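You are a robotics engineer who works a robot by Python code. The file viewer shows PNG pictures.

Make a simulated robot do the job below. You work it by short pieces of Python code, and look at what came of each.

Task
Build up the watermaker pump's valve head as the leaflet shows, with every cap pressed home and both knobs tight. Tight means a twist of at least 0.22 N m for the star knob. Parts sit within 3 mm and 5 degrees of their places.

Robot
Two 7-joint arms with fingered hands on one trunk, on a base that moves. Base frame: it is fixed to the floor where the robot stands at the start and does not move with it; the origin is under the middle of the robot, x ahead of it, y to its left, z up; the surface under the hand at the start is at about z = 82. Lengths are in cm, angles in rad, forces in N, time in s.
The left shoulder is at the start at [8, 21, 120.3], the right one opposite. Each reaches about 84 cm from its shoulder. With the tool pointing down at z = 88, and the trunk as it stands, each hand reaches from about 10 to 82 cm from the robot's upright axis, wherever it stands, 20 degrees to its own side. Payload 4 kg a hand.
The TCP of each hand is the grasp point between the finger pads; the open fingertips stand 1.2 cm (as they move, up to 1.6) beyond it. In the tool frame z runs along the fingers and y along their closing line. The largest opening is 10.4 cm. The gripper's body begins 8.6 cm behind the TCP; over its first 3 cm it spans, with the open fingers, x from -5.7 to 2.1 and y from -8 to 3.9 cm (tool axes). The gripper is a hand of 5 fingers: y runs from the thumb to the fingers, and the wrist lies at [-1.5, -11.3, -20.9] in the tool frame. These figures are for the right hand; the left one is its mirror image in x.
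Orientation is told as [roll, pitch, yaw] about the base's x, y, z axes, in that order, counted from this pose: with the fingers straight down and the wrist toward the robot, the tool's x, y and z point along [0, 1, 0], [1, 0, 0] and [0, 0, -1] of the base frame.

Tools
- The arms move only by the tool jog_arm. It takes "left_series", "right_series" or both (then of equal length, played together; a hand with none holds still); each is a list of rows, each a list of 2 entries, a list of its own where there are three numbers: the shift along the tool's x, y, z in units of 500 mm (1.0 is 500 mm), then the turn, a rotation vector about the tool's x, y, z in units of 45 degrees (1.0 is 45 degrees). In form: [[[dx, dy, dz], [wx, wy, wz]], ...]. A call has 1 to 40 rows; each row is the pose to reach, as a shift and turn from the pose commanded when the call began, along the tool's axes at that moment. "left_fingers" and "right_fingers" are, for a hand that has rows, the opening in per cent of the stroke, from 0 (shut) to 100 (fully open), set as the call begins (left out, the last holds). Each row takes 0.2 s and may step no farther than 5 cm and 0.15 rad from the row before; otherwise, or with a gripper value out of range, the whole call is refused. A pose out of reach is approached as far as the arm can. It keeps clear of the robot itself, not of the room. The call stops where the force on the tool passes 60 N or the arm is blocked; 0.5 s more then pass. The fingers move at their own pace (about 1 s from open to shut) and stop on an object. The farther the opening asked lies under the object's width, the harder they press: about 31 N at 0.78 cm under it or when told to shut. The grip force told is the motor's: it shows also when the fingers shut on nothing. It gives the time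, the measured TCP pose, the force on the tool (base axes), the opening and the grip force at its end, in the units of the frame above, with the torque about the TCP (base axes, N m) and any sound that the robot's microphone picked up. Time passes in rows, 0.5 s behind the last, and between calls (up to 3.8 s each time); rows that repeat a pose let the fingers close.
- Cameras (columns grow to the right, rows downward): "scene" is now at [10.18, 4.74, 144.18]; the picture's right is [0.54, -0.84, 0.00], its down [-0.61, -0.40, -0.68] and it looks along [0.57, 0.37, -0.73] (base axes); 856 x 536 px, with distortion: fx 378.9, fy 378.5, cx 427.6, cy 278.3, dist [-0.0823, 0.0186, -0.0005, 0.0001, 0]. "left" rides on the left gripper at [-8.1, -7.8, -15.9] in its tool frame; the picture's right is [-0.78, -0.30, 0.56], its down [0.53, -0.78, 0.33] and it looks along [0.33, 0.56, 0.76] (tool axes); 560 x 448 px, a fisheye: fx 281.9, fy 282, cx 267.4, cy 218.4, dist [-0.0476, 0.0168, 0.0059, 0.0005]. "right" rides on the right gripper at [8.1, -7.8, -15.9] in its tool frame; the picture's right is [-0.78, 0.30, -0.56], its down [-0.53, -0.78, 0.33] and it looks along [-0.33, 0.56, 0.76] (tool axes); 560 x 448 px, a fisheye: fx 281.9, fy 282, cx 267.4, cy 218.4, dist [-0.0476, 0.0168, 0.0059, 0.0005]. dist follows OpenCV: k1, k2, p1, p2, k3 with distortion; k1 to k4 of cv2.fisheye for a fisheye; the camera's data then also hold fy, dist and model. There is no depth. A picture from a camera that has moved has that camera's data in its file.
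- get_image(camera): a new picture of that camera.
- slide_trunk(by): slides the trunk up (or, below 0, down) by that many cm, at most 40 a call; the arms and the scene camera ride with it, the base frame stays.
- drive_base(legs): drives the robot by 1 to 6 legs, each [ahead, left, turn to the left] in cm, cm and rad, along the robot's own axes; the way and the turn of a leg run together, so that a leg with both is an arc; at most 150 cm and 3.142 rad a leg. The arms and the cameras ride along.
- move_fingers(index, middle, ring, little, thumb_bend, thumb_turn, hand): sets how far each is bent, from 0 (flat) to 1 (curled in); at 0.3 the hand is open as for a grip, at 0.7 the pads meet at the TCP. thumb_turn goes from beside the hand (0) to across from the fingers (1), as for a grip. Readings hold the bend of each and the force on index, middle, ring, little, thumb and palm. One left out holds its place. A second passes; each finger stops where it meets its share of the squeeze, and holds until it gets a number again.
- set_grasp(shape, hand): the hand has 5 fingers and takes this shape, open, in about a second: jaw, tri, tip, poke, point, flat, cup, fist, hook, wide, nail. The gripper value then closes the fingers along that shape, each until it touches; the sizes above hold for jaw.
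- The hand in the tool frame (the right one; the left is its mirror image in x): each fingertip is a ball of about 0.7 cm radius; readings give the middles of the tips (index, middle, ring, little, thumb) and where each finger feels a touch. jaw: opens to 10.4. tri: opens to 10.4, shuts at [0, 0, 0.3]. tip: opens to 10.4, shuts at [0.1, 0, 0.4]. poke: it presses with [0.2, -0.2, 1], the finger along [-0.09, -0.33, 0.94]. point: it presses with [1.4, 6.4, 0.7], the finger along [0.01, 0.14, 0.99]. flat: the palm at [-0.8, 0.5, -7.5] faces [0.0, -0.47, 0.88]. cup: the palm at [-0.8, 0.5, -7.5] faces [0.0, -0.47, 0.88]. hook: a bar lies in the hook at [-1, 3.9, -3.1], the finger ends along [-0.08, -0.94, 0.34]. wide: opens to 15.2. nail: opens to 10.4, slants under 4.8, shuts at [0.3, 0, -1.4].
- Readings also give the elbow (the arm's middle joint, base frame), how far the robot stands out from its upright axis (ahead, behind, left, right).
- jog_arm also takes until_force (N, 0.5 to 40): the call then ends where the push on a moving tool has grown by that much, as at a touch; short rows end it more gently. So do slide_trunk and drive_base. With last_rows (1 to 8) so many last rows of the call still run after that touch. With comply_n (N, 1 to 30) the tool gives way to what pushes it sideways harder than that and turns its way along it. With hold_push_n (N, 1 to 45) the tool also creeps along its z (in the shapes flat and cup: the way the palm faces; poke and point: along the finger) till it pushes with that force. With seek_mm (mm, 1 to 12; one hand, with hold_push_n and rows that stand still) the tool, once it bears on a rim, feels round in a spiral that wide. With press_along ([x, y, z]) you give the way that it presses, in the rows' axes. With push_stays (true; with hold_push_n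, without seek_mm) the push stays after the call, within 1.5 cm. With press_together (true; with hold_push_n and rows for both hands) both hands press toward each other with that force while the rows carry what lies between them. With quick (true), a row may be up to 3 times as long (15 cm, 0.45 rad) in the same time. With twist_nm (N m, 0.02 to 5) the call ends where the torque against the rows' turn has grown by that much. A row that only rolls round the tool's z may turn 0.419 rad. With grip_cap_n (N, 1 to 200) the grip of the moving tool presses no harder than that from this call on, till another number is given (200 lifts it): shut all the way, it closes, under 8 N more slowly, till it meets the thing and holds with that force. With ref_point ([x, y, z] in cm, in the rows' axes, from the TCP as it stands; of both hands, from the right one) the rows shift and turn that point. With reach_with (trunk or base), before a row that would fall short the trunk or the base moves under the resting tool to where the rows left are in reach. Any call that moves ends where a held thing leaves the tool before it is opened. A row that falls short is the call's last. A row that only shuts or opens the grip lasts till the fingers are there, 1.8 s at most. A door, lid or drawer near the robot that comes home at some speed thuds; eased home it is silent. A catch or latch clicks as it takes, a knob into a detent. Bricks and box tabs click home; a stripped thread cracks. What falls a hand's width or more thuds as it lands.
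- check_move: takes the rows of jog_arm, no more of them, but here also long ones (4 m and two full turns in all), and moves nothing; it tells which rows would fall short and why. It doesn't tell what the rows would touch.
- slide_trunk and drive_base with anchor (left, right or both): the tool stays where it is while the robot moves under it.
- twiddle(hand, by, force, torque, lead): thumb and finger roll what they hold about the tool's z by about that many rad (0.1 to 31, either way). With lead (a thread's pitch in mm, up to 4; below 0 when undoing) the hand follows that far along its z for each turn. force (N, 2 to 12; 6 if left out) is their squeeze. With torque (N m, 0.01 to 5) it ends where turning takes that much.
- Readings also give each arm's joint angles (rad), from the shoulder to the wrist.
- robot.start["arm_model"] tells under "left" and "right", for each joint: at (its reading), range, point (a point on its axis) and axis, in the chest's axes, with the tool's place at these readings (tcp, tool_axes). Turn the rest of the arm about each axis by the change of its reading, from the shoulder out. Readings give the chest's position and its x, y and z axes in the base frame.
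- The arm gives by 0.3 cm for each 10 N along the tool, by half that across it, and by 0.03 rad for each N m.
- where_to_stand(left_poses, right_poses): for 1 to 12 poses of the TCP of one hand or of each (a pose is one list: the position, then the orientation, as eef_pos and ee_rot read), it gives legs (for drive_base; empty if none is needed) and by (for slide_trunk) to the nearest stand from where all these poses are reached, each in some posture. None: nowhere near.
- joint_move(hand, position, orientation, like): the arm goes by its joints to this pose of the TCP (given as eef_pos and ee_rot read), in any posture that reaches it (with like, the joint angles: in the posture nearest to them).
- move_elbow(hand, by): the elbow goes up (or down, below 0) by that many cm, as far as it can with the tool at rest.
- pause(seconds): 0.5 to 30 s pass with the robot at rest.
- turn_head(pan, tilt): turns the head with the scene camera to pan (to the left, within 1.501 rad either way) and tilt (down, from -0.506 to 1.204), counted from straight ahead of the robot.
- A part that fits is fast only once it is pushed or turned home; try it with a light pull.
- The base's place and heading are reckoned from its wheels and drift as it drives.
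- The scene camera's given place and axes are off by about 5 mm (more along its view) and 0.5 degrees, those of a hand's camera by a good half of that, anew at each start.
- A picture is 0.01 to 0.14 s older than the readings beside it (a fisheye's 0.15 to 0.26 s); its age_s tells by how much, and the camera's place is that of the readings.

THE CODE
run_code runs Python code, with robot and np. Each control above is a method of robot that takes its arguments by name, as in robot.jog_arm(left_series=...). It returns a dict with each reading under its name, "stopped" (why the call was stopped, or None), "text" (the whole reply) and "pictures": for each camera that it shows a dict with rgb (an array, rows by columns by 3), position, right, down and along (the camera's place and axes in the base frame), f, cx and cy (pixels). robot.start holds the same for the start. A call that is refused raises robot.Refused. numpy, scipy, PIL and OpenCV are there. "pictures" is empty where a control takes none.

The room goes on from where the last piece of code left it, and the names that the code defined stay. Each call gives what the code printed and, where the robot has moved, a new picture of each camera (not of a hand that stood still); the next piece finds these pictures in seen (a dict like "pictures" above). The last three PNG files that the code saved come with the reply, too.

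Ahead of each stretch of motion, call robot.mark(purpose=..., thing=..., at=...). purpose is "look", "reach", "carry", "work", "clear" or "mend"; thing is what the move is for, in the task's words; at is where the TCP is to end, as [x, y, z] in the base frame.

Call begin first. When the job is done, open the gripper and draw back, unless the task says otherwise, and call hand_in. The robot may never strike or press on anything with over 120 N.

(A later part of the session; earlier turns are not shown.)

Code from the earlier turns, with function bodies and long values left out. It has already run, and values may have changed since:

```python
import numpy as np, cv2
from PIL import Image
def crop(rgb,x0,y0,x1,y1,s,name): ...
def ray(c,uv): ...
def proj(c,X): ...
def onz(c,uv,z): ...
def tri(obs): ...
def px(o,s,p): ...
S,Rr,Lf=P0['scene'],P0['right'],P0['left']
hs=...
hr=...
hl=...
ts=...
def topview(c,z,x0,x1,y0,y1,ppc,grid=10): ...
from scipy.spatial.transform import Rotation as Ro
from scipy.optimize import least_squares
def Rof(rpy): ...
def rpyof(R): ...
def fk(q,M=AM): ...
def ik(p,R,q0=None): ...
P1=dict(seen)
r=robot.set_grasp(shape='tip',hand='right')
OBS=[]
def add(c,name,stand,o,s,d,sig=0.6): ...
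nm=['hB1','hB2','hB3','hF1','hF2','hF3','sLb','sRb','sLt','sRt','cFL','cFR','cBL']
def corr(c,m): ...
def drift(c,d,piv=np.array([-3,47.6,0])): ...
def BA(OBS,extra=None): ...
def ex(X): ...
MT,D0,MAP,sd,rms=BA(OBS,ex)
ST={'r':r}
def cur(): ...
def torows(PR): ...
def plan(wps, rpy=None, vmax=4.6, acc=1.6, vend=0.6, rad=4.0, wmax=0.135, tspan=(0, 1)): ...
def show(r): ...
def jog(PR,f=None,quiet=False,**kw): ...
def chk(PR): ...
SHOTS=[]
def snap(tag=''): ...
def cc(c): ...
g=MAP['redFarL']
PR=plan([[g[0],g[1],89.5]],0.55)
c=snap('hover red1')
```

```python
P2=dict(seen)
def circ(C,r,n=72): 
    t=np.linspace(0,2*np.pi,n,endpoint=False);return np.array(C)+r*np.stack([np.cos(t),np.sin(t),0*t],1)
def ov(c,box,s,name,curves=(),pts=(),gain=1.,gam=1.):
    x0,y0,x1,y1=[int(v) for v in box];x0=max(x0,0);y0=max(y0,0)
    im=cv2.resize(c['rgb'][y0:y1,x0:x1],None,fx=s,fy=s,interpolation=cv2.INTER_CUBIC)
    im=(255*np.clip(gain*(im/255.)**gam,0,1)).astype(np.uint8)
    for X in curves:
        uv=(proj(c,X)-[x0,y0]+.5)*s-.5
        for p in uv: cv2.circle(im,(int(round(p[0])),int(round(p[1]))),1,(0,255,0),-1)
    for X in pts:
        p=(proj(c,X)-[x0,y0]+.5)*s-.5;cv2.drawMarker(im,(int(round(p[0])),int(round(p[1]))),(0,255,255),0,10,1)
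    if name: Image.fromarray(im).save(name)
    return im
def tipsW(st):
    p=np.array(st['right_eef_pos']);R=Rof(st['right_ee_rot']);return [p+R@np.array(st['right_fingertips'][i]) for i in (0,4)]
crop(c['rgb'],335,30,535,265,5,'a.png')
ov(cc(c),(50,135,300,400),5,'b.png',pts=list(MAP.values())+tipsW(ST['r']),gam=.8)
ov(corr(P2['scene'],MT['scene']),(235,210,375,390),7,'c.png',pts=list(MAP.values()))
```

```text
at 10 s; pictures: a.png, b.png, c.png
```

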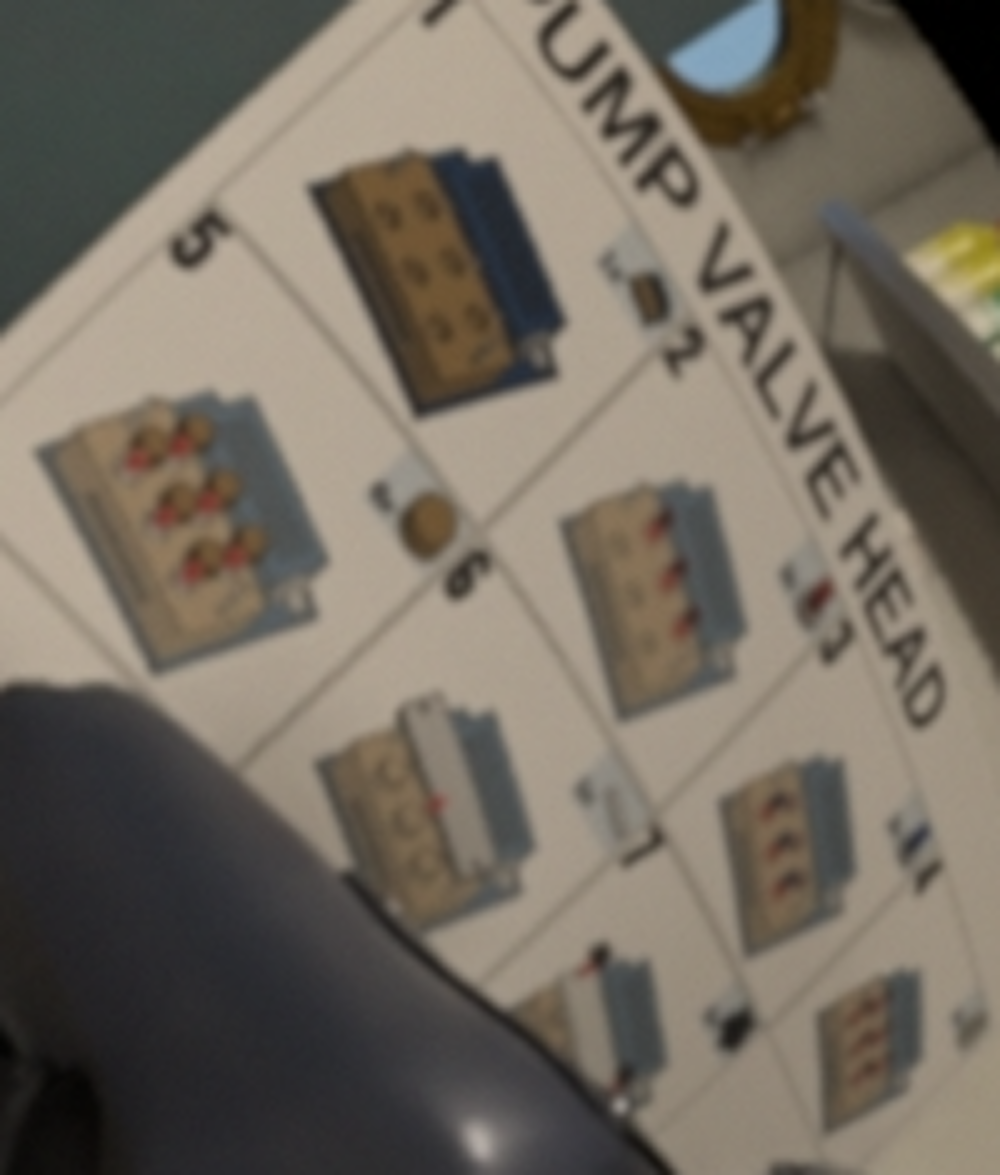

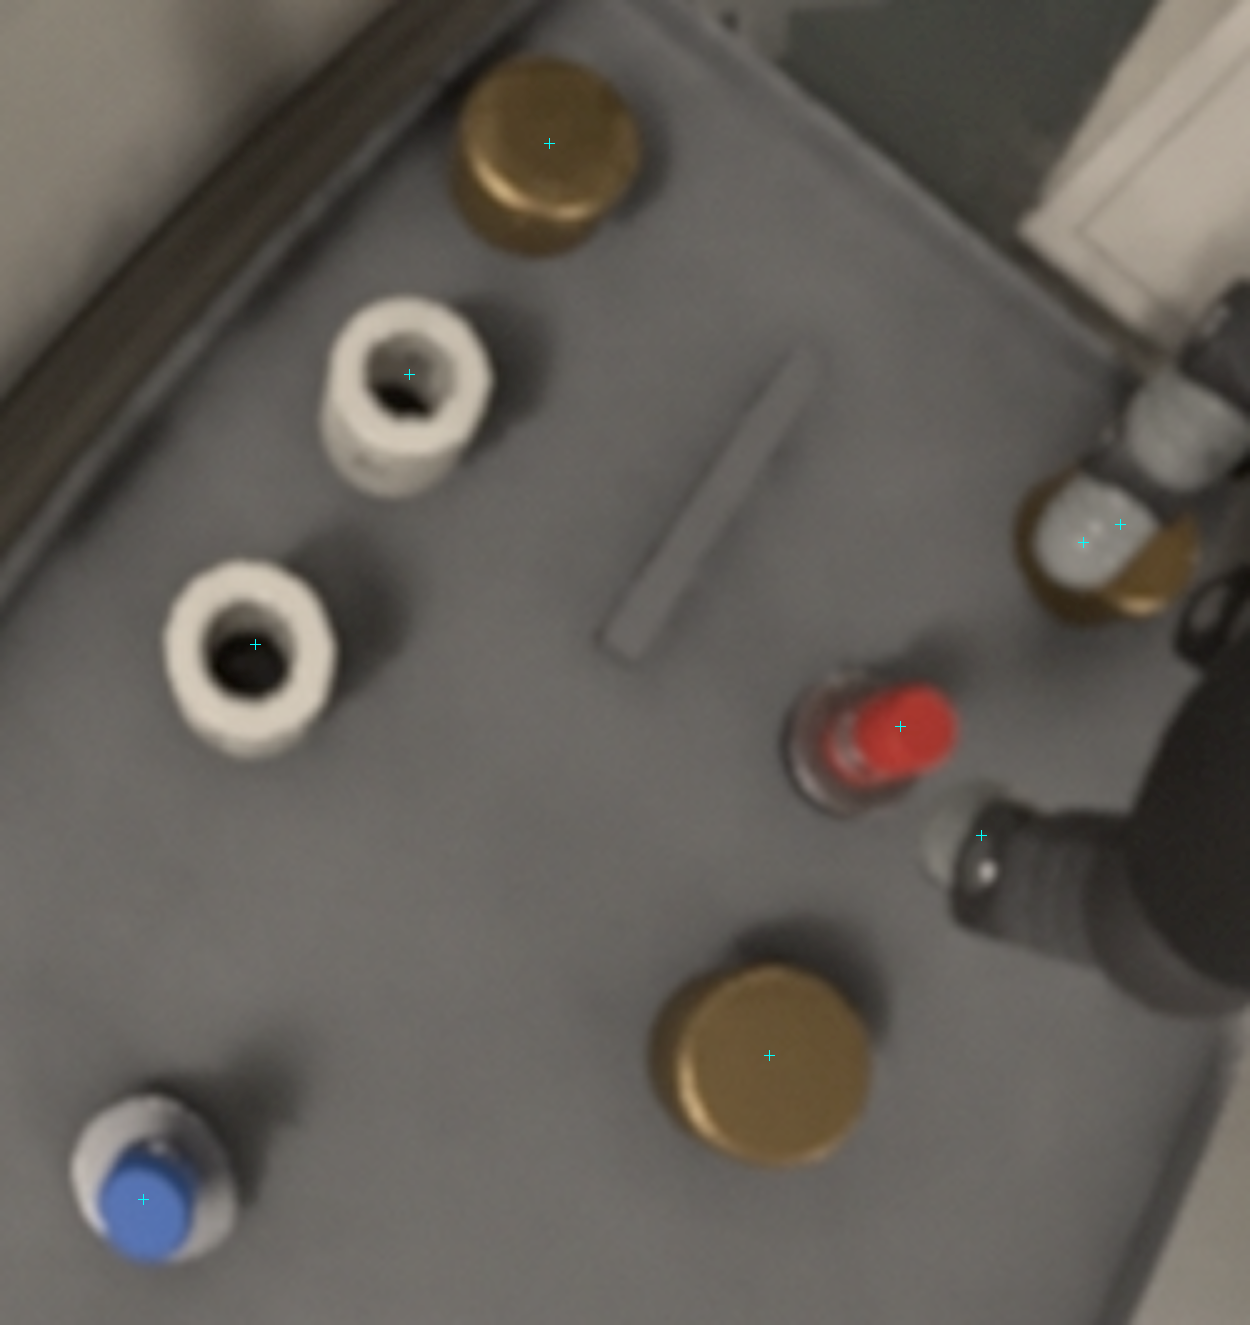

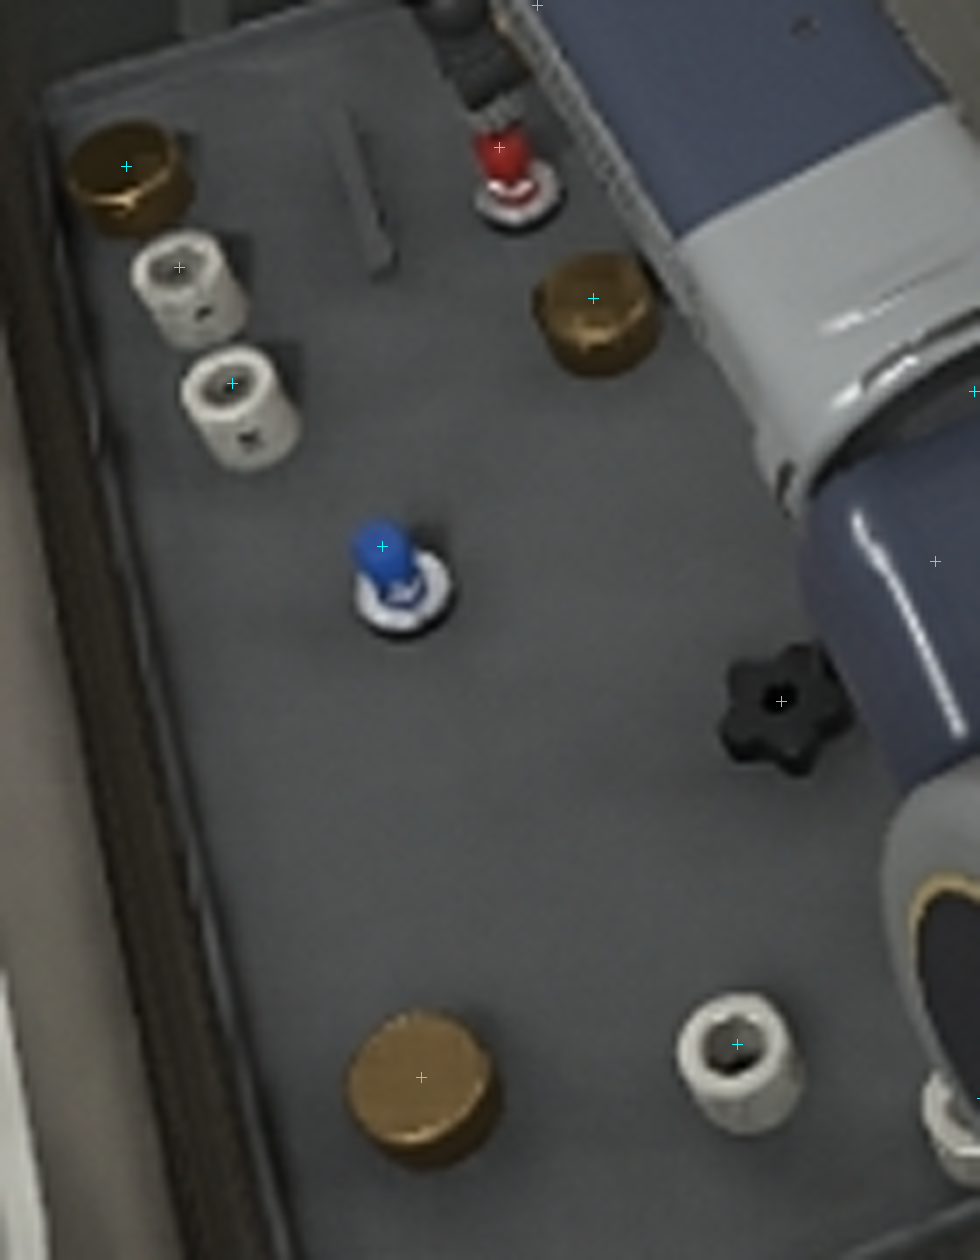

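```python
add(c,'right',1,(50,135),5,dict(capFL=(549,139),cage1=(411,375),cage2=(250,649),capMid=(773,1064)),.4)
add(P2['scene'],'scene',1,(235,210),7,dict(capFL=(124,162),cage1=(177,266),cage2=(229,383),capMid=(593,294),knobL=(780,698),capL=(420,1077),cageA=(733,1047)),.4)
MT,D0,MAP,sd,rms=BA(OBS,ex);print(MT,D0,rms,sd[1])
from scipy.ndimage import map_coordinates, gaussian_filter
def chan(c,kind):
    a=c['rgb'].astype(float);R,G,B=a[...,0],a[...,1],a[...,2]
    return {'red':R-G,'blue':B-R,'brass':(R-B)/(R+B+20)*200,'lum':(R+G+B)/3,'dark':-(R+G+B)/3}[kind]
def cyl3(c,C,r,h,ax=(0,0,1),n=60):
    # outline points (3D) of a cylinder with top centre C, reaching h down along -ax
    ax=np.array(ax,float);ax/=np.linalg.norm(ax);C=np.array(C,float)
    d=c['position']-C;e1=d-ax*(d@ax);D=np.linalg.norm(e1);e1/=D;e2=np.cross(ax,e1)
    a=np.arccos(min(r/D,1)) if h>0 else 0.
    t1=np.linspace(a,2*np.pi-a,n//2);pt=lambda t,z:C+r*(np.cos(t)[:,None]*e1+np.sin(t)[:,None]*e2)-np.outer(z*np.ones(len(t)),ax)
    if h<=0: return pt(np.linspace(0,2*np.pi,n,endpoint=False),0)
    k=n//8;zz=np.linspace(0,h,k+2)[1:-1]
    return np.vstack([pt(t1,0),pt(np.full(k,-a),zz),pt(np.linspace(-a,a,n//2),h),pt(np.full(k,a),zz[::-1])])
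def efit(c,model,x0,iters=(4,2.5,1.5,1.5),prior=None,minq=2.):
    # model(x)-> list of (closed 3D outline, channel (inside high), mask or None)
    x=np.array(x0,float);CH={}
    for w in iters:
        T=[]
        for X,kind,m in model(x):
            if kind not in CH: CH[kind]=gaussian_filter(chan(c,kind),.5)
            uv=proj(c,X);t=np.roll(uv,-1,0)-np.roll(uv,1,0);n=np.stack([t[:,1],-t[:,0]],1);n/=np.linalg.norm(n,axis=1,keepdims=True)+1e-9
            if np.mean(np.sum(n*(uv-uv.mean(0)),1))<0:n=-n
            s=np.arange(-w-.5,w+.51,.1);Q=uv[:,None]+n[:,None]*s[None,:,None]
            v=map_coordinates(CH[kind],[Q[...,1],Q[...,0]],order=3,mode='nearest');g=-(v[:,10:]-v[:,:-10]);s2=s[5:-5]
            j=g.argmax(1);q=g.max(1);ok=(j>0)&(j<len(s2)-1)&(q>minq)
            if m is not None: ok&=m
            wt=ok*np.minimum(q/(np.median(q[ok]) if ok.any() else 1),1)
            T.append((uv+n*s2[j][:,None],n,wt))
        def f(y):
            r=[np.sum((proj(c,X)-p)*n,1)*wt for (X,_,_),(p,n,wt) in zip(model(y),T)]
            if prior: r.append(prior(y))
            return np.concatenate(r)
        s=least_squares(f,x,loss='cauchy',f_scale=.3);x=s.x
    nok=sum((t[2]>0).sum() for t in T);res=np.abs(s.fun[s.fun!=0])
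    return x,round(float(np.median(res)),2),int(nok)
C=cc(c);cv=[]
for k in('capFL','capMid'):
    m=lambda x:[(cyl3(C,[x[0],x[1],MAP[k][2]],x[2],x[3]),'brass',None)]
    x,*e=efit(C,m,[*MAP[k][:2],1.5,1.5]);print(k,MAP[k],x,e);cv.append(m(x)[0][0])
for k in('cage1','cage2'):
    m=lambda x:[(cyl3(C,[x[0],x[1],MAP[k][2]],x[2],x[3]),'lum',None),(cyl3(C,[x[0],x[1],MAP[k][2]],x[4],0),'dark',None)]
    x,*e=efit(C,m,[*MAP[k][:2],1.15,2.3,.6]);print(k,MAP[k],x,e);cv+=[a[0] for a in m(x)]
for k,ch in(('redFarL','red'),('blueL','blue')):
    for zt in (84.8,85.0,85.2):
        msk=np.arange(74)<37
        m=lambda x:[(cyl3(C,[x[0],x[1],zt],x[2],1.),ch,msk|(np.arange(74)>66))]
        x,*e=efit(C,m,[*MAP[k][:2],.55]);print(k,MAP[k],zt,x,e)
        if zt==85: cv+=[m(x)[0][0],circ([x[0],x[1],82.3],1.1)]
ov(C,(50,135,300,400),5,'b.png',curves=cv,pts=tipsW(ST['r']),gam=.8);
```

```text
{'scene': array([ 0.327, -0.215,  0.443, -0.004, -0.   , -0.005]), 'right': array([0.118, 0.048, 0.129, 0.   , 0.002, 0.   ]), 'left': array([ 0.194,  0.065, -0.183, -0.001,  0.001,  0.   ])} [ 0.04  -0.066  0.011] 0.42126000416811155 [0.192 0.178 0.22  0.002 0.002 0.002]
capFL [60.851 87.421 83.662] [60.962 87.5    1.638  1.64 ] [0.21, 64]
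Traceback (most recent call last):
  File "code14", line 43, in <module>
    x,*e=efit(C,m,[*MAP[k][:2],1.5,1.5]);print(k,MAP[k],x,e);cv.append(m(x)[0][0])
         ~~~~^^^^^^^^^^^^^^^^^^^^^^^^^^^
  File "code14", line 37, in efit
    s=least_squares(f,x,loss='cauchy',f_scale=.3);x=s.x
  File "code14", line 34, in f
    r=[np.sum((proj(c,X)-p)*n,1)*wt for (X,_,_),(p,n,wt) in zip(model(y),T)]
               ~~~~~~~~~^~
ValueError: operands could not be broadcast together with shapes (60,2) (74,2)
at 10 s; pictures: none, as the robot has not moved
```

```python
cv=[]
for k in('capFL','capMid'):
    m=lambda x:[(cyl3(C,[x[0],x[1],MAP[k][2]],x[2],abs(x[3])+1e-3),'brass',None)]
    x,*e=efit(C,m,[*MAP[k][:2],1.55,1.5]);print(k,MAP[k],x,e);cv.append(m(x)[0][0])
for k in('cage1','cage2'):
    m=lambda x:[(cyl3(C,[x[0],x[1],MAP[k][2]],x[2],abs(x[3])+1e-3),'lum',None),(cyl3(C,[x[0],x[1],MAP[k][2]],x[4],0),'dark',None)]
    x,*e=efit(C,m,[*MAP[k][:2],1.15,2.3,.6]);print(k,MAP[k],x,e);cv+=[a[0] for a in m(x)]
msk=(np.arange(74)<33)|(np.arange(74)>70)
for k,ch in(('redFarL','red'),('blueL','blue')):
    for zt in (85.0,85.2,85.4):
        m=lambda x:[(cyl3(C,[x[0],x[1],zt],x[2],1.),ch,msk)]
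        x,*e=efit(C,m,[*MAP[k][:2],.55]);print(k,MAP[k],zt,x,e)
        if zt==85.2: cv+=[m(x)[0][0],circ([x[0],x[1],82.6],1.1)]
ov(C,(50,135,300,400),5,'b.png',curves=cv,pts=tipsW(ST['r']),gam=.8);
for k in nm[:6]:print(k,MAP[k])
```

```text
capFL [60.851 87.421 83.662] [60.962 87.5    1.638  1.639] [0.21, 64]
capMid [55.894 71.888 83.662] [55.882 71.893  1.742  0.948] [0.18, 68]
cage1 [56.361 84.171 84.284] [56.356 84.174  1.311  2.246  0.748] [0.12, 133]
cage2 [52.053 81.455 84.295] [52.022 81.443  1.315 -0.     0.738] [0.1, 132]
redFarL [60.589 75.378 84.901] 85.0 [60.844 75.263  0.668] [0.1, 36]
redFarL [60.589 75.378 84.901] 85.2 [60.738 75.29   0.661] [0.1, 36]
redFarL [60.589 75.378 84.901] 85.4 [60.634 75.319  0.653] [0.09, 36]
blueL [46.266 75.568 84.916] 85.0 [46.235 75.47   0.653] [0.1, 36]
blueL [46.266 75.568 84.916] 85.2 [46.273 75.496  0.646] [0.1, 36]
blueL [46.266 75.568 84.916] 85.4 [46.309 75.523  0.639] [0.09, 36]
hB1 [63.735 28.065 87.851]
hB2 [66.338 23.082 87.856]
hB3 [68.995 18.118 87.856]
hF1 [59.055 25.599 87.848]
hF2 [61.703 20.621 87.859]
hF3 [64.359 15.643 87.853]
at 10 s; pictures: b.png
```

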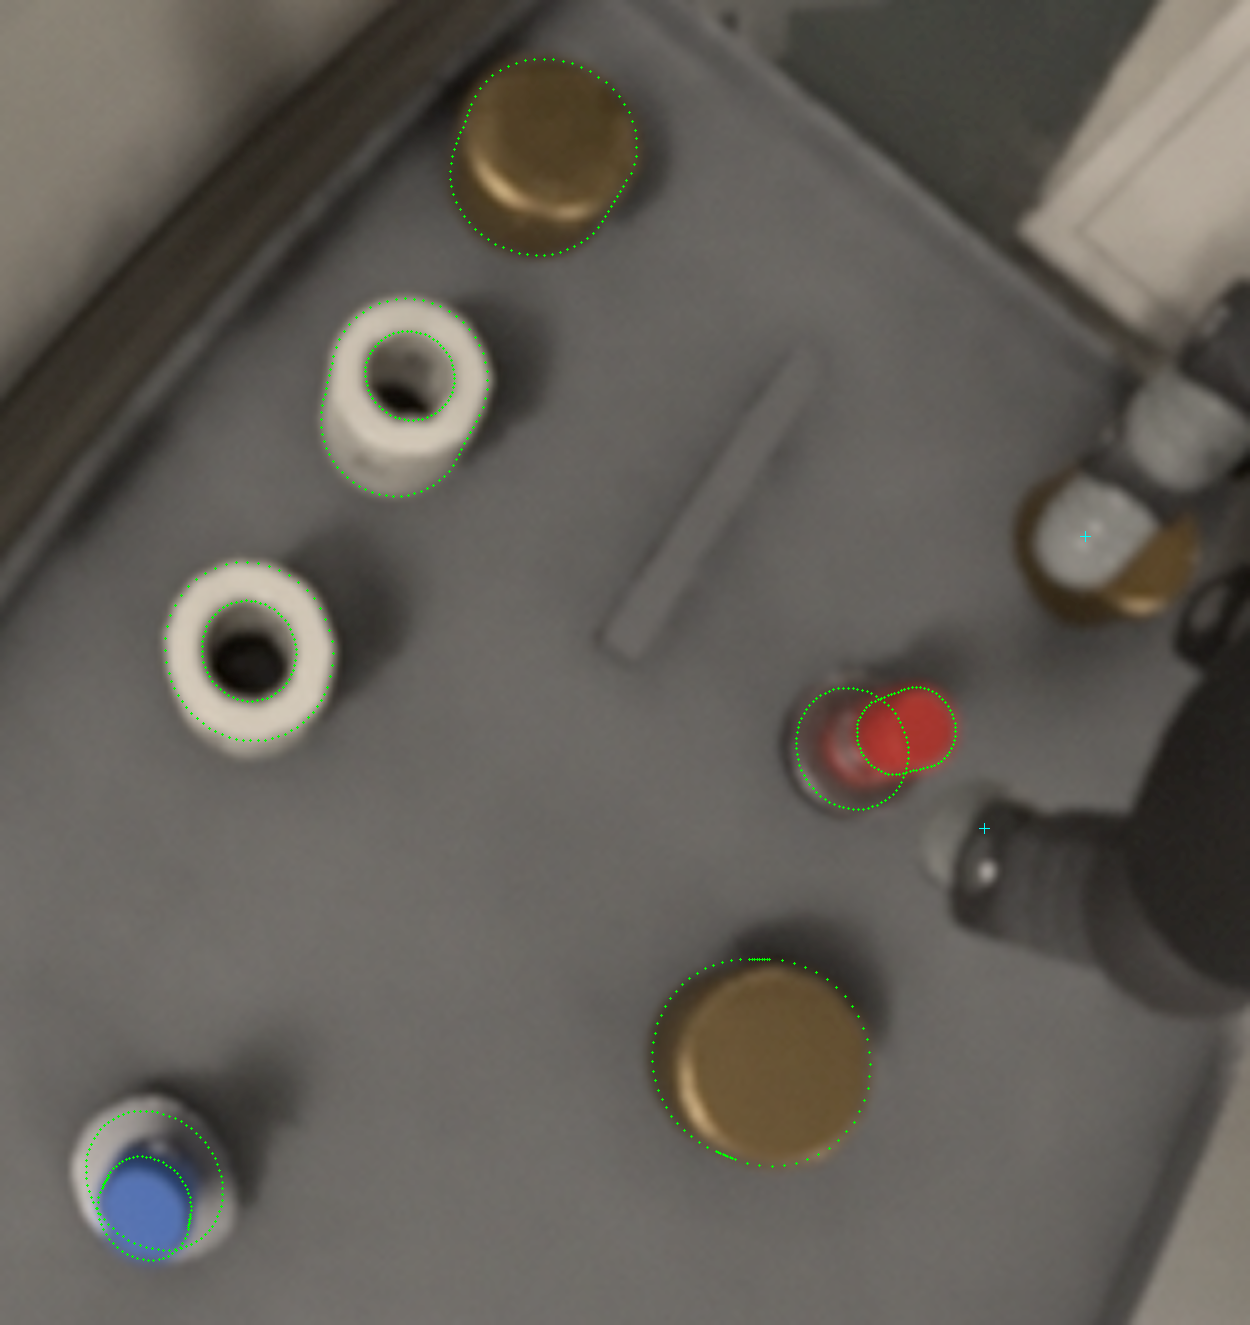

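```python
PIT=-0.05
PC=np.array([0,0,.37])
def tcp_for(X,yaw,off=PC,pit=None): return np.array(X,float)-Rof([0,PIT if pit is None else pit,yaw])@off
robot.mark(purpose='reach',thing='red poppet',at=[60.7,75.3,85.1])
p=tcp_for([60.72,75.30,84.7],.55)
jog(plan([p],[0,PIT,.55],vmax=2,acc=1))
c=snap('at red1');C=cc(c)
ov(C,(200,190,340,330),8,'a.png',curves=[circ([60.72,75.3,85.2],.66),circ([60.72,75.3,82.05],1.27)],pts=tipsW(ST['r']),gam=.7);
```

```text
t 11.8 stop None p [60.58, 75.22, 85.22] rot [0.002, -0.054, 0.557] F [0.2, 0.6, 0.1] T [-0.01, 0.03, 0.01] w 3.22 g 0.1
  tips [-0.02, 2.39, 0.47] [0.0, -2.39, 0.28] ff [0.1, 0.1, 0.0, 0.1, 0.0, 0.0] q [-0.386, 0.831, 0.326, 0.942, -0.298, -1.04, 0.087] elb [26.9, 50.08, 98.71] chest [-2.74, 48.01, 120.36]
  > right joints allow a turn about the tool's z of: [1.047, -1.222]
at 12 s; pictures: scene, right, a.png
```

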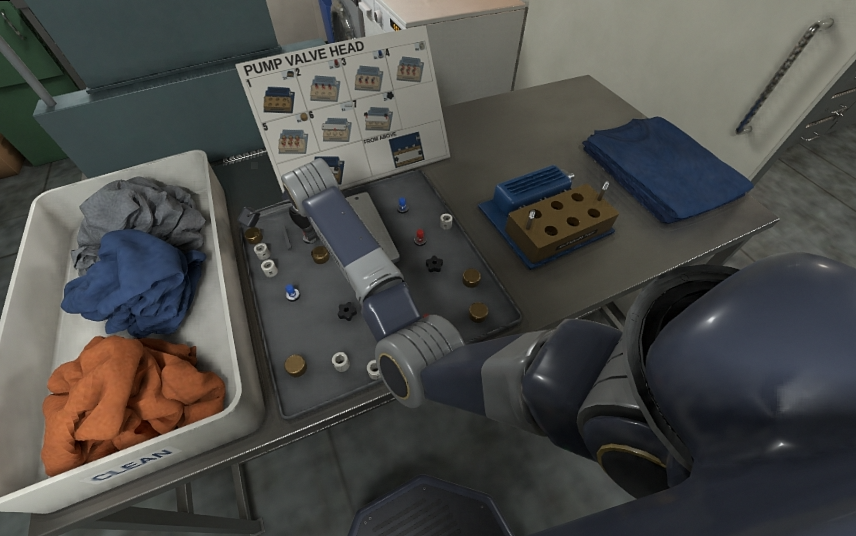

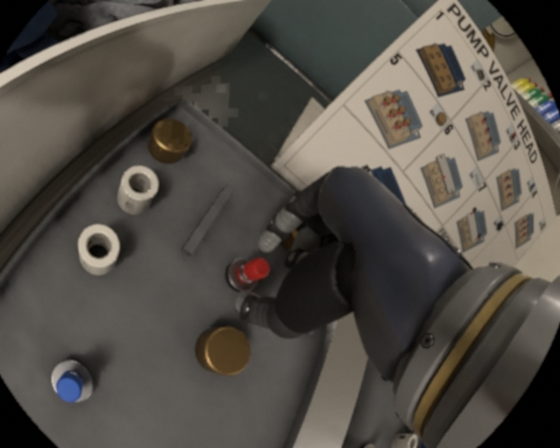

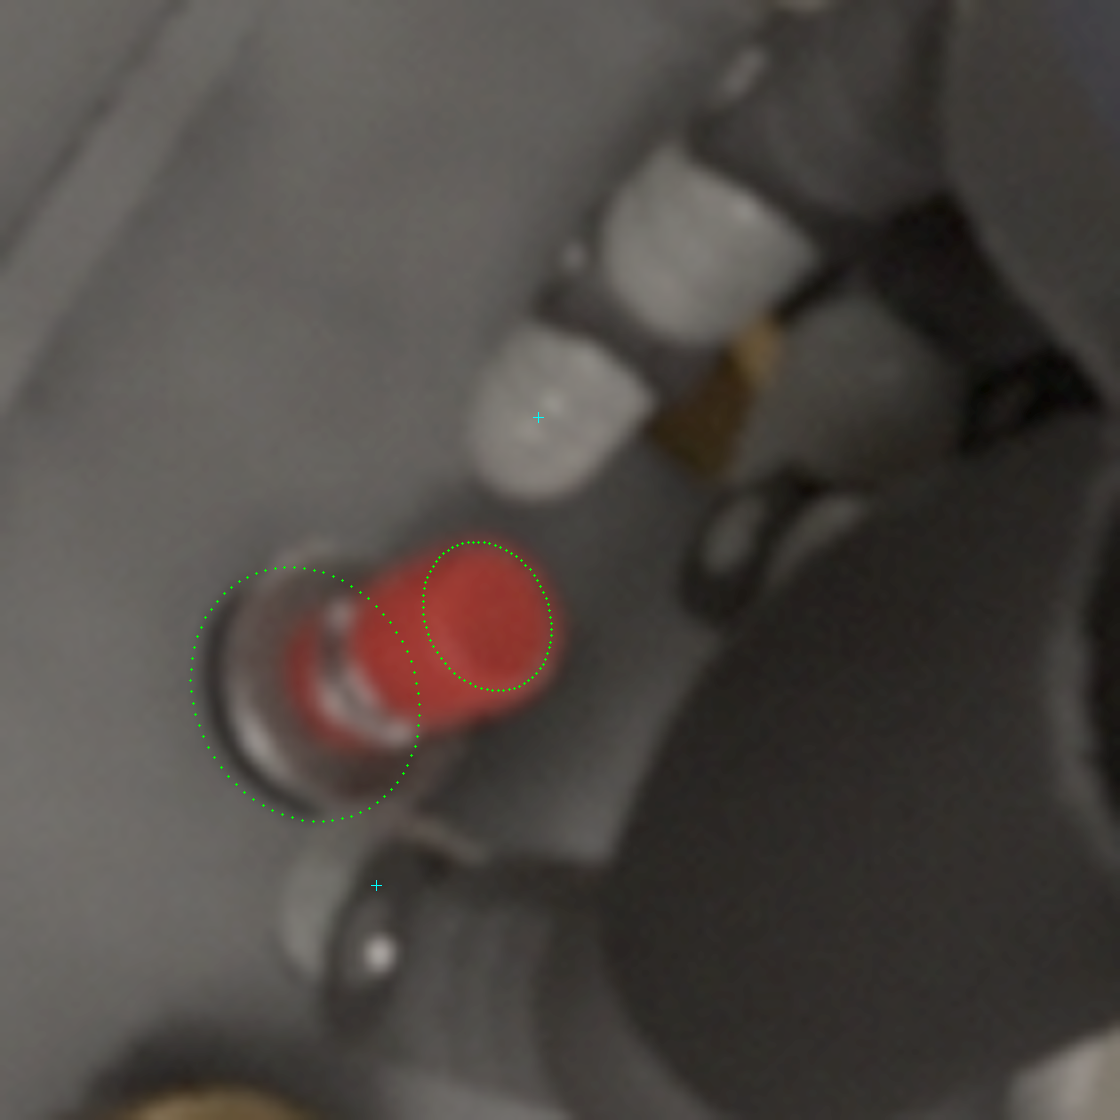

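```python
def addw(c,k,X,sig=.2,name='right',stand=1): OBS.append((c,name,stand,k,proj(corr(c,MT[name]),X),sig))
def fit_cage(C,X,r=None):
    m=lambda x:[(cyl3(C,[x[0],x[1],X[2]],x[2],2.25),'lum',msk),(cyl3(C,[x[0],x[1],X[2]],x[3],0),'dark',None)]
    x,*e=efit(C,m,[X[0],X[1],1.31,.74]);return np.array([x[0],x[1],X[2]]),x[2:],e
def fit_head(C,X,ch):
    m=lambda x:[(cyl3(C,[x[0],x[1],X[2]],x[2],1.),ch,msk)]
    x,*e=efit(C,m,[X[0],X[1],.68]);return np.array([x[0],x[1],X[2]]),x[2:],e
OBS=[o for o in OBS if not(o[0] is SHOTS[0] and o[3].startswith('cage'))]
for s_ in SHOTS[:2]:
    C=cc(s_)
    for k in('cage1','cage2'):
        X,a,e=fit_cage(C,MAP[k]);print(k,X,a,e);addw(s_,k,X)
    for k,ch,X in(('T_redFarL','red',[60.72,75.3,85.25]),('T_blueL','blue',[46.27,75.5,85.25])):
        X,a,e=fit_head(C,X,ch);print(k,X,a,e);addw(s_,k,X,.25)
add(P2['scene'],'scene',1,(235,210),7,dict(T_blueL=(379,539),T_redFarL=(499,143)),.5)
MT,D0,MAP,sd,rms=BA(OBS,ex);print(MT,D0,rms,sd[1])
for k in('T_redFarL','T_blueL','cage1','cage2','capMid','hB1'):print(k,MAP[k])
def intool(X): p,R=cur();return R.T@(np.array(X)-p)
X,a,e=fit_head(cc(SHOTS[1]),MAP['T_redFarL'],'red');print(X,a,intool(X))
```

```text
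cage1 [56.352 84.172 84.284] [1.319 0.747] [0.1, 96]
cage2 [52.02  81.445 84.295] [1.313 0.738] [0.1, 96]
T_redFarL [60.71  75.297 85.25 ] [0.66] [0.1, 36]
code14:13: RuntimeWarning: invalid value encountered in arccos
  a=np.arccos(min(r/D,1)) if h>0 else 0.
T_blueL [46.282 75.502 85.25 ] [0.644] [0.1, 36]
cage1 [56.309 84.191 84.284] [1.327 0.756] [0.17, 96]
cage2 [51.96  81.456 84.295] [1.315 0.755] [0.09, 96]
T_redFarL [60.675 75.261 85.25 ] [0.682] [0.1, 36]
T_blueL [46.192 75.492 85.25 ] [0.663] [0.09, 36]
{'scene': array([ 0.3  , -0.163,  0.501, -0.004, -0.   , -0.005]), 'right': array([ 0.07 ,  0.127,  0.139, -0.001,  0.002,  0.   ]), 'left': array([ 0.272,  0.072, -0.195, -0.001,  0.001,  0.   ])} [0.018 0.061 0.011] 0.4324573383146263 [0.18  0.175 0.202 0.002 0.002 0.002]
T_redFarL [60.596 75.236 85.216]
T_blueL [46.182 75.462 85.261]
cage1 [56.206 84.081 84.362]
cage2 [51.903 81.373 84.375]
capMid [55.758 71.859 83.724]
hB1 [63.562 28.134 87.911]
[60.584 75.218 85.216] [0.68] [-0.004  0.002  0.004]
at 12 s; pictures: none, as the robot has not moved
```

```python
p,R=cur()
jog([(p+[0,0,-.15],R)]*3,f=0,grip_cap_n=8)
c=snap('grip red1')
ov(cc(c),(200,190,340,330),8,'a.png',pts=tipsW(ST['r']),gam=.7);
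p,R=cur();h=MAP['hB1']
PR=plan([p+[0,0,6],[p[0]+1,p[1]-15,96.5],[h[0],h[1],96.8],[h[0],h[1],92.2]],[0,PIT,.3],tspan=(.1,.85));print(len(PR));chk(PR)
```

```text
t 12.9 stop None p [60.62, 75.17, 85.05] rot [0.002, -0.054, 0.557] F [0.2, 0.4, 2.1] T [0.0, -0.01, 0.03] w 0.59 g 3.3
  tips [0.1, 1.36, 0.49] [0.02, -1.29, 0.4] ff [1.8, 0.0, 0.0, 0.0, 1.7, 0.0] q [-0.386, 0.827, 0.326, 0.941, -0.298, -1.037, 0.089] elb [27.08, 50.34, 98.54] chest [-2.74, 48.01, 120.36]
  > left_mean force: [-0.06, 0.12, -0.1]
  > right_mean force: [0.28, 0.05, -0.11]
  > right_touch: [[0.15, 0.74, 0.54], -, -, -, [0.02, -0.65, 0.42]]
  > right joints allow a turn about the tool's z of: [1.047, -1.222]
16
every row is in reach
right fingertips at the last pose, as now bent (base frame): [[64.7, 28.6, 92.0], [63.1, 27.1, 97.1], [63.3, 25.5, 97.9], [63.5, 24.3, 98.5], [62.3, 27.7, 91.9]]
at 13 s; pictures: scene, right, a.png
```

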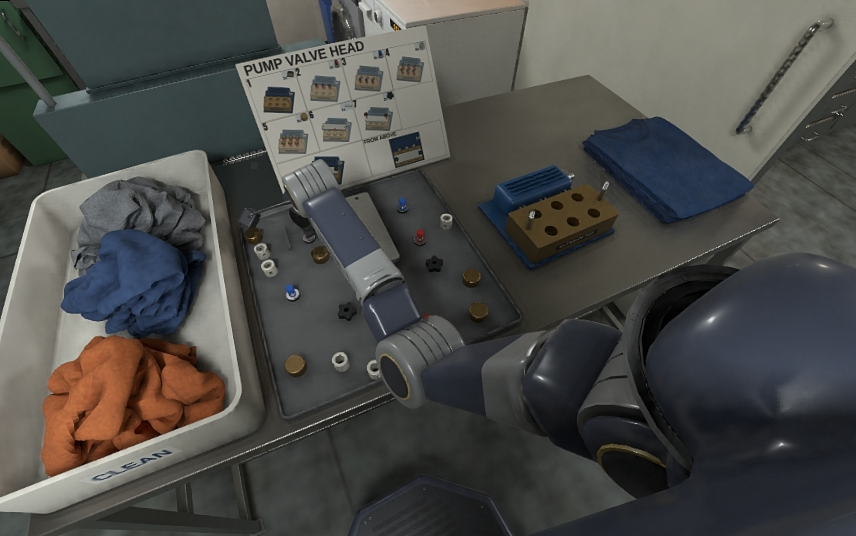

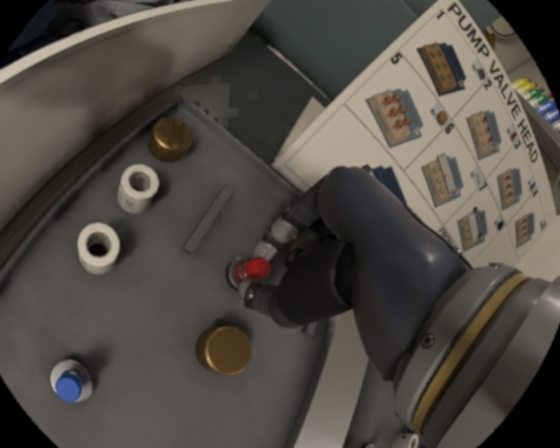

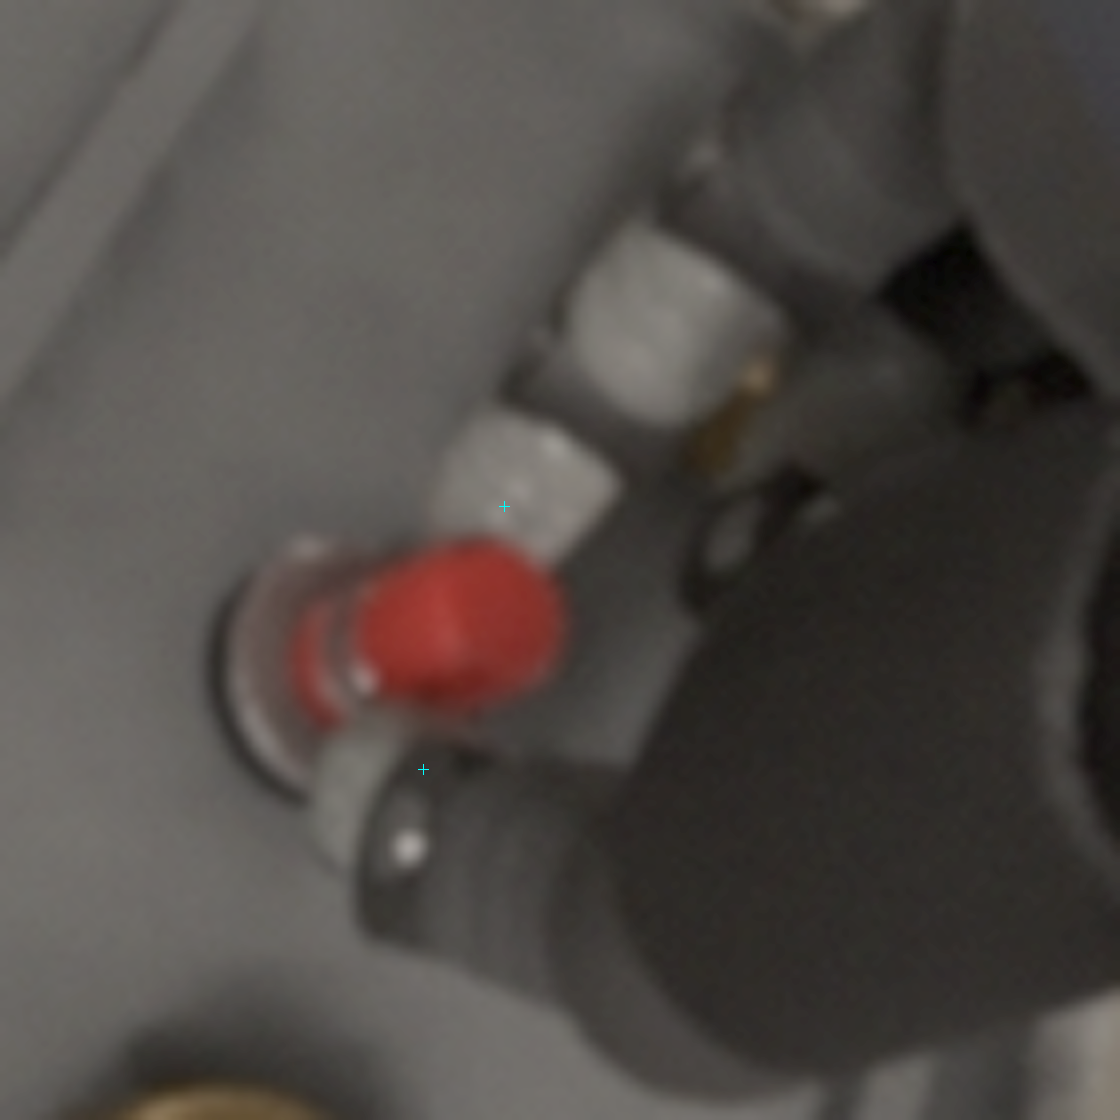

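```python
robot.mark(purpose='carry',thing='red poppet',at=[63.6,28.1,89.2])
jog(PR)
c=snap('hover hB1');C=cc(c)
ov(C,(150,190,330,400),6,'a.png',curves=[circ(MAP[k],1.38) for k in nm[:6]],pts=tipsW(ST['r']),gam=.7);
ov(corr(seen['scene'],MT['scene']),(470,150,630,280),7,'b.png');
```

```text
t 16.6 stop None p [63.49, 27.92, 92.46] rot [-0.005, -0.041, 0.297] F [-0.3, 0.4, -0.6] T [-0.02, -0.01, -0.01] w 0.89 g 8.7
  tips [0.06, 1.14, 0.37] [0.11, -1.17, 0.28] ff [7.9, 0.0, 0.0, 0.1, 7.9, 0.0] q [0.319, 0.703, 0.681, 1.564, 0.037, -1.614, -0.759] elb [32.07, 38.2, 96.89] chest [-2.6, 47.94, 120.37]
  > right_touch: [[0.09, 0.72, 0.37], -, -, -, [0.11, -0.67, 0.23]]
  > right joints allow a turn about the tool's z of: [3.142, -2.094]
at 17 s; pictures: scene, right, a.png, b.png
```

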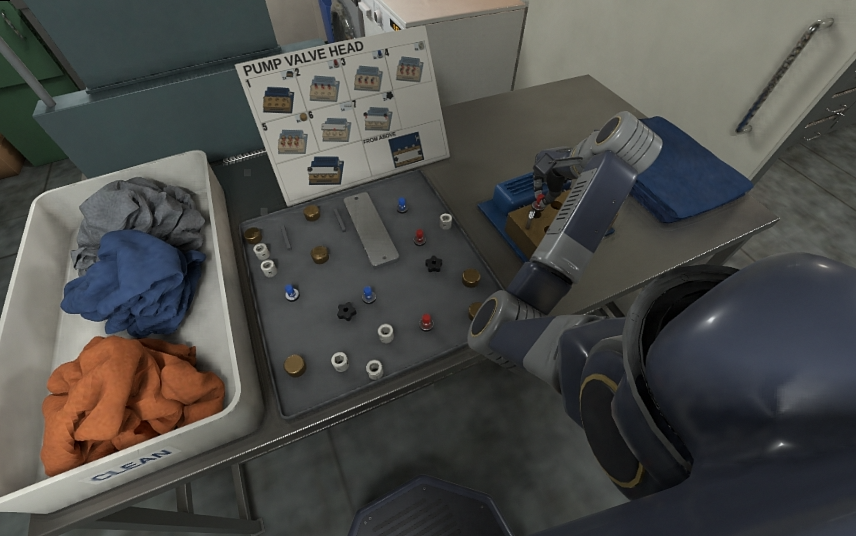

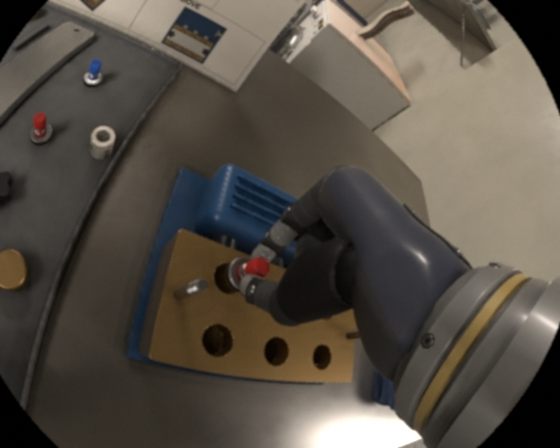

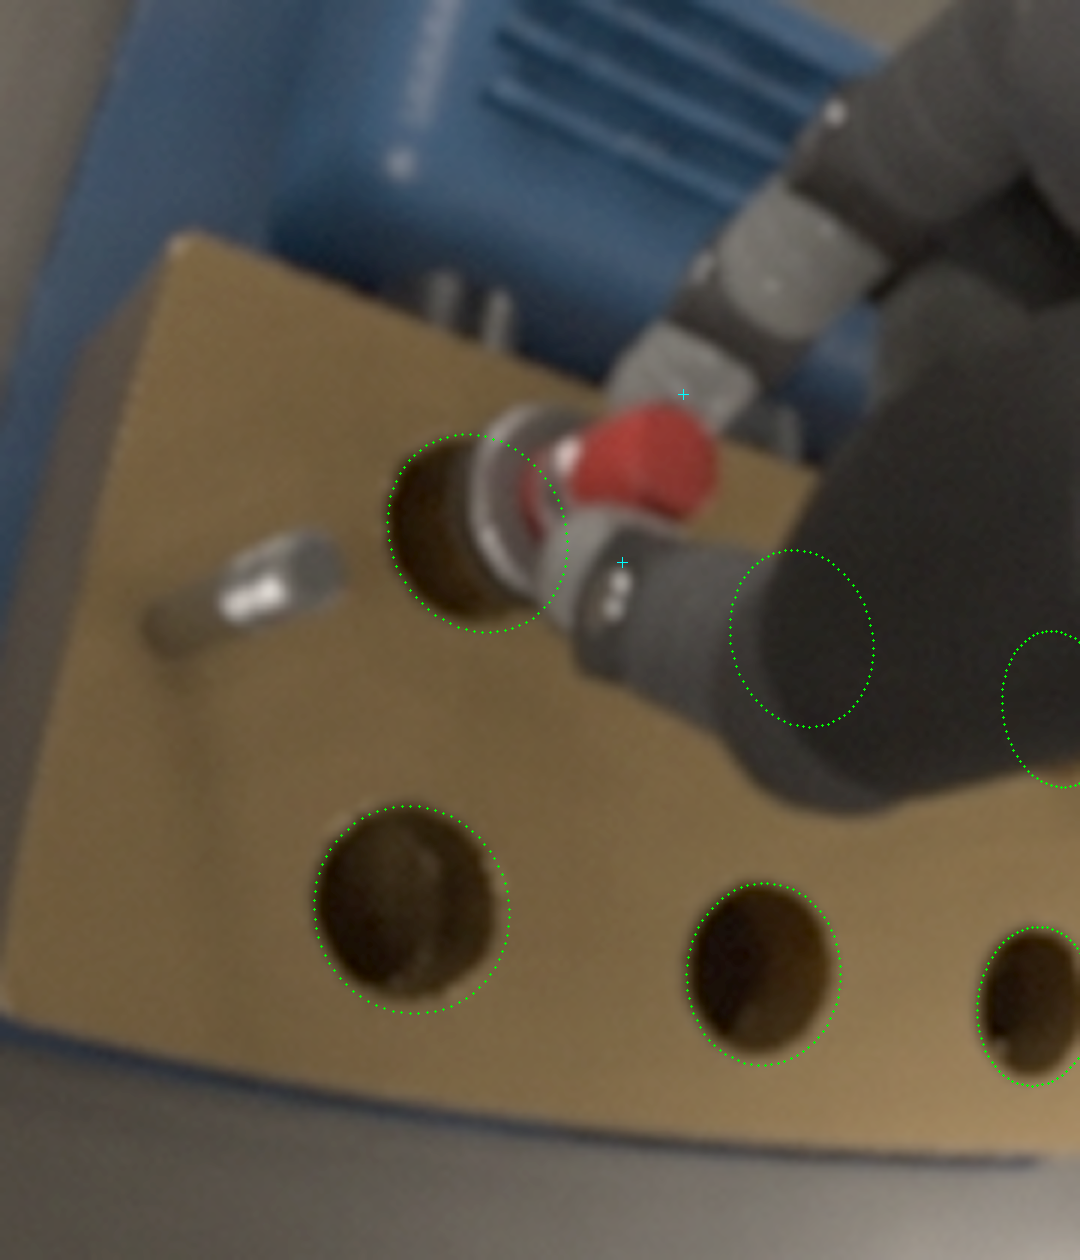

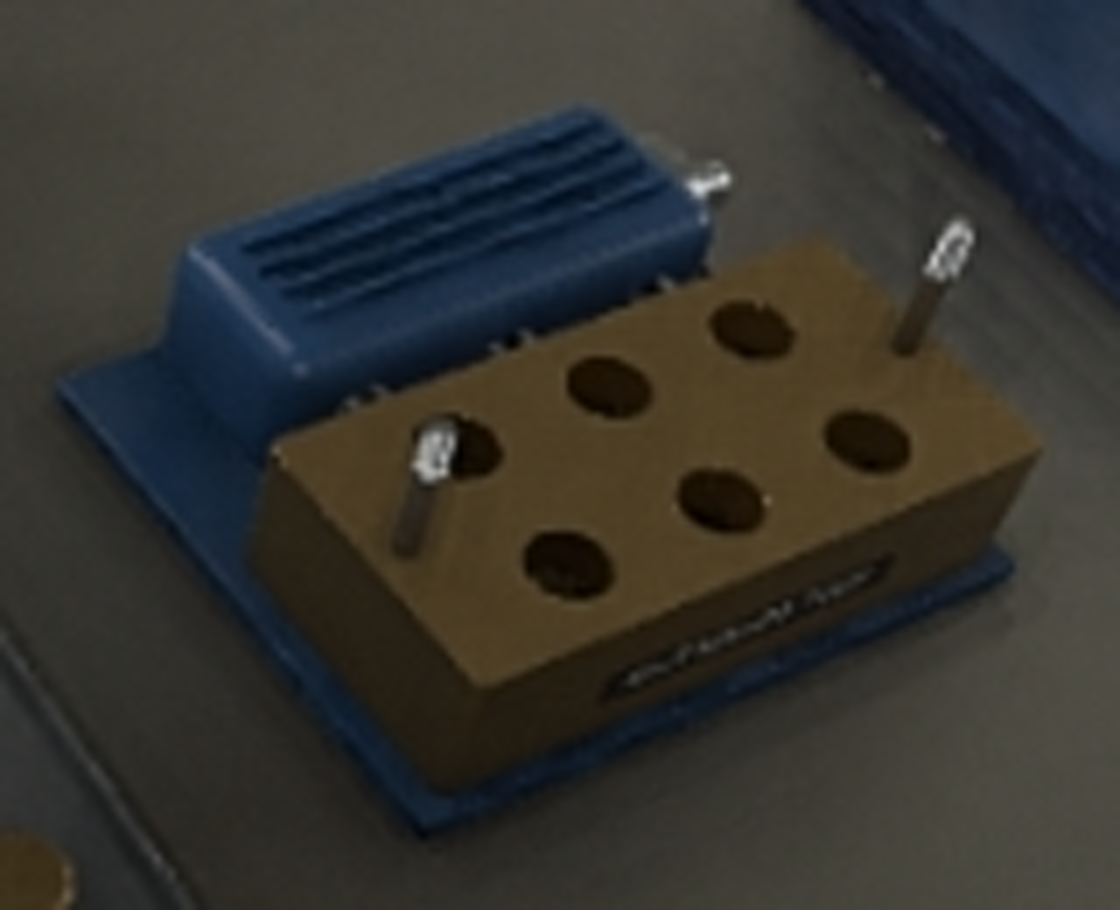

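```python
P3=dict(seen)
def chan(c,kind):
    a=255*(c['rgb']/255.)**2.2*4;R,G,B=a[...,0],a[...,1],a[...,2]
    if kind=='brass':
        a=c['rgb'].astype(float);R,G,B=a[...,0],a[...,1],a[...,2];return (R-B)/(R+B+20)*200
    return {'red':R-G,'blue':B-R,'lum':(R+G+B)/3,'dark':-(R+G+B)/3,'hole':-R}[kind]
def fit_hole(C,X,mask=None,r=None):
    m=lambda x:[(circ([x[0],x[1],X[2]],r or x[2],60),'hole',mask)]
    x,*e=efit(C,m,[X[0],X[1]]+([] if r else [1.33]),iters=(3,2,1.5));return np.array([x[0],x[1],X[2]]),x[2:],e
for s_ in SHOTS[:2]:
    for k in('cage1','cage2'): print(k,*fit_cage(cc(s_),MAP[k]))
OBS=[o for o in OBS if not(o[3] in nm[:6] and o[0] is not Lf)]
for cam,n,stand,ks in((S,'scene',0,nm[:6]),(Rr,'right',0,nm[:6]),(P1['scene'],'scene',1,nm[1:6]),(c,'right',1,nm[3:6])):
    C=corr(cam,MT[n])
    if stand==0:C=drift(C,D0)
    for k in ks:
        X,a,e=fit_hole(C,MAP[k]);print(n,stand,k,X-MAP[k],a,e);OBS.append((cam,n,stand,k,proj(C,X),.15))
ov(corr(P3['scene'],MT['scene']),(230,180,500,400),5,'b.png',pts=list(MAP.values()));
ov(cc(c),(0,10,200,300),4,'a.png',pts=list(MAP.values()),gam=.8);
```

```text
cage1 [56.223 84.075 84.362] [1.273 0.784] [0.1, 96]
cage2 [51.923 81.367 84.375] [1.272 0.781] [0.1, 96]
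cage1 [56.167 84.082 84.362] [1.282 0.782] [0.19, 95]
cage2 [51.858 81.366 84.375] [1.277 0.784] [0.12, 96]
scene 0 hB1 [-0.142 -0.021  0.   ] [1.359] [0.1, 60]
scene 0 hB2 [-0.078 -0.007  0.   ] [1.326] [0.11, 60]
scene 0 hB3 [-0.134 -0.042  0.   ] [1.306] [0.09, 60]
scene 0 hF1 [-0.072 -0.008  0.   ] [1.353] [0.09, 60]
scene 0 hF2 [-0.084  0.025  0.   ] [1.335] [0.11, 60]
scene 0 hF3 [-0.118  0.009  0.   ] [1.315] [0.09, 60]
right 0 hB1 [-0.05   0.017  0.   ] [1.338] [0.1, 60]
right 0 hB2 [-0.044  0.024  0.   ] [1.333] [0.08, 60]
right 0 hB3 [-0.05   0.054  0.   ] [1.315] [0.09, 60]
right 0 hF1 [0.002 0.026 0.   ] [1.332] [0.09, 60]
right 0 hF2 [-0.024  0.035  0.   ] [1.326] [0.09, 60]
right 0 hF3 [-0.039  0.042  0.   ] [1.321] [0.09, 60]
scene 1 hB2 [ 0.013 -0.021  0.   ] [1.323] [0.08, 60]
scene 1 hB3 [ 0.032 -0.037  0.   ] [1.343] [0.09, 60]
scene 1 hF1 [ 0.026 -0.025  0.   ] [1.33] [0.09, 60]
scene 1 hF2 [ 0.053 -0.01   0.   ] [1.325] [0.1, 60]
scene 1 hF3 [ 0.011 -0.034  0.   ] [1.335] [0.09, 60]
right 1 hF1 [0.006 0.128 0.   ] [1.328] [0.17, 60]
right 1 hF2 [0.006 0.129 0.   ] [1.346] [0.09, 60]
right 1 hF3 [0.    0.125 0.   ] [1.347] [0.1, 60]
at 17 s; pictures: b.png, a.png
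```

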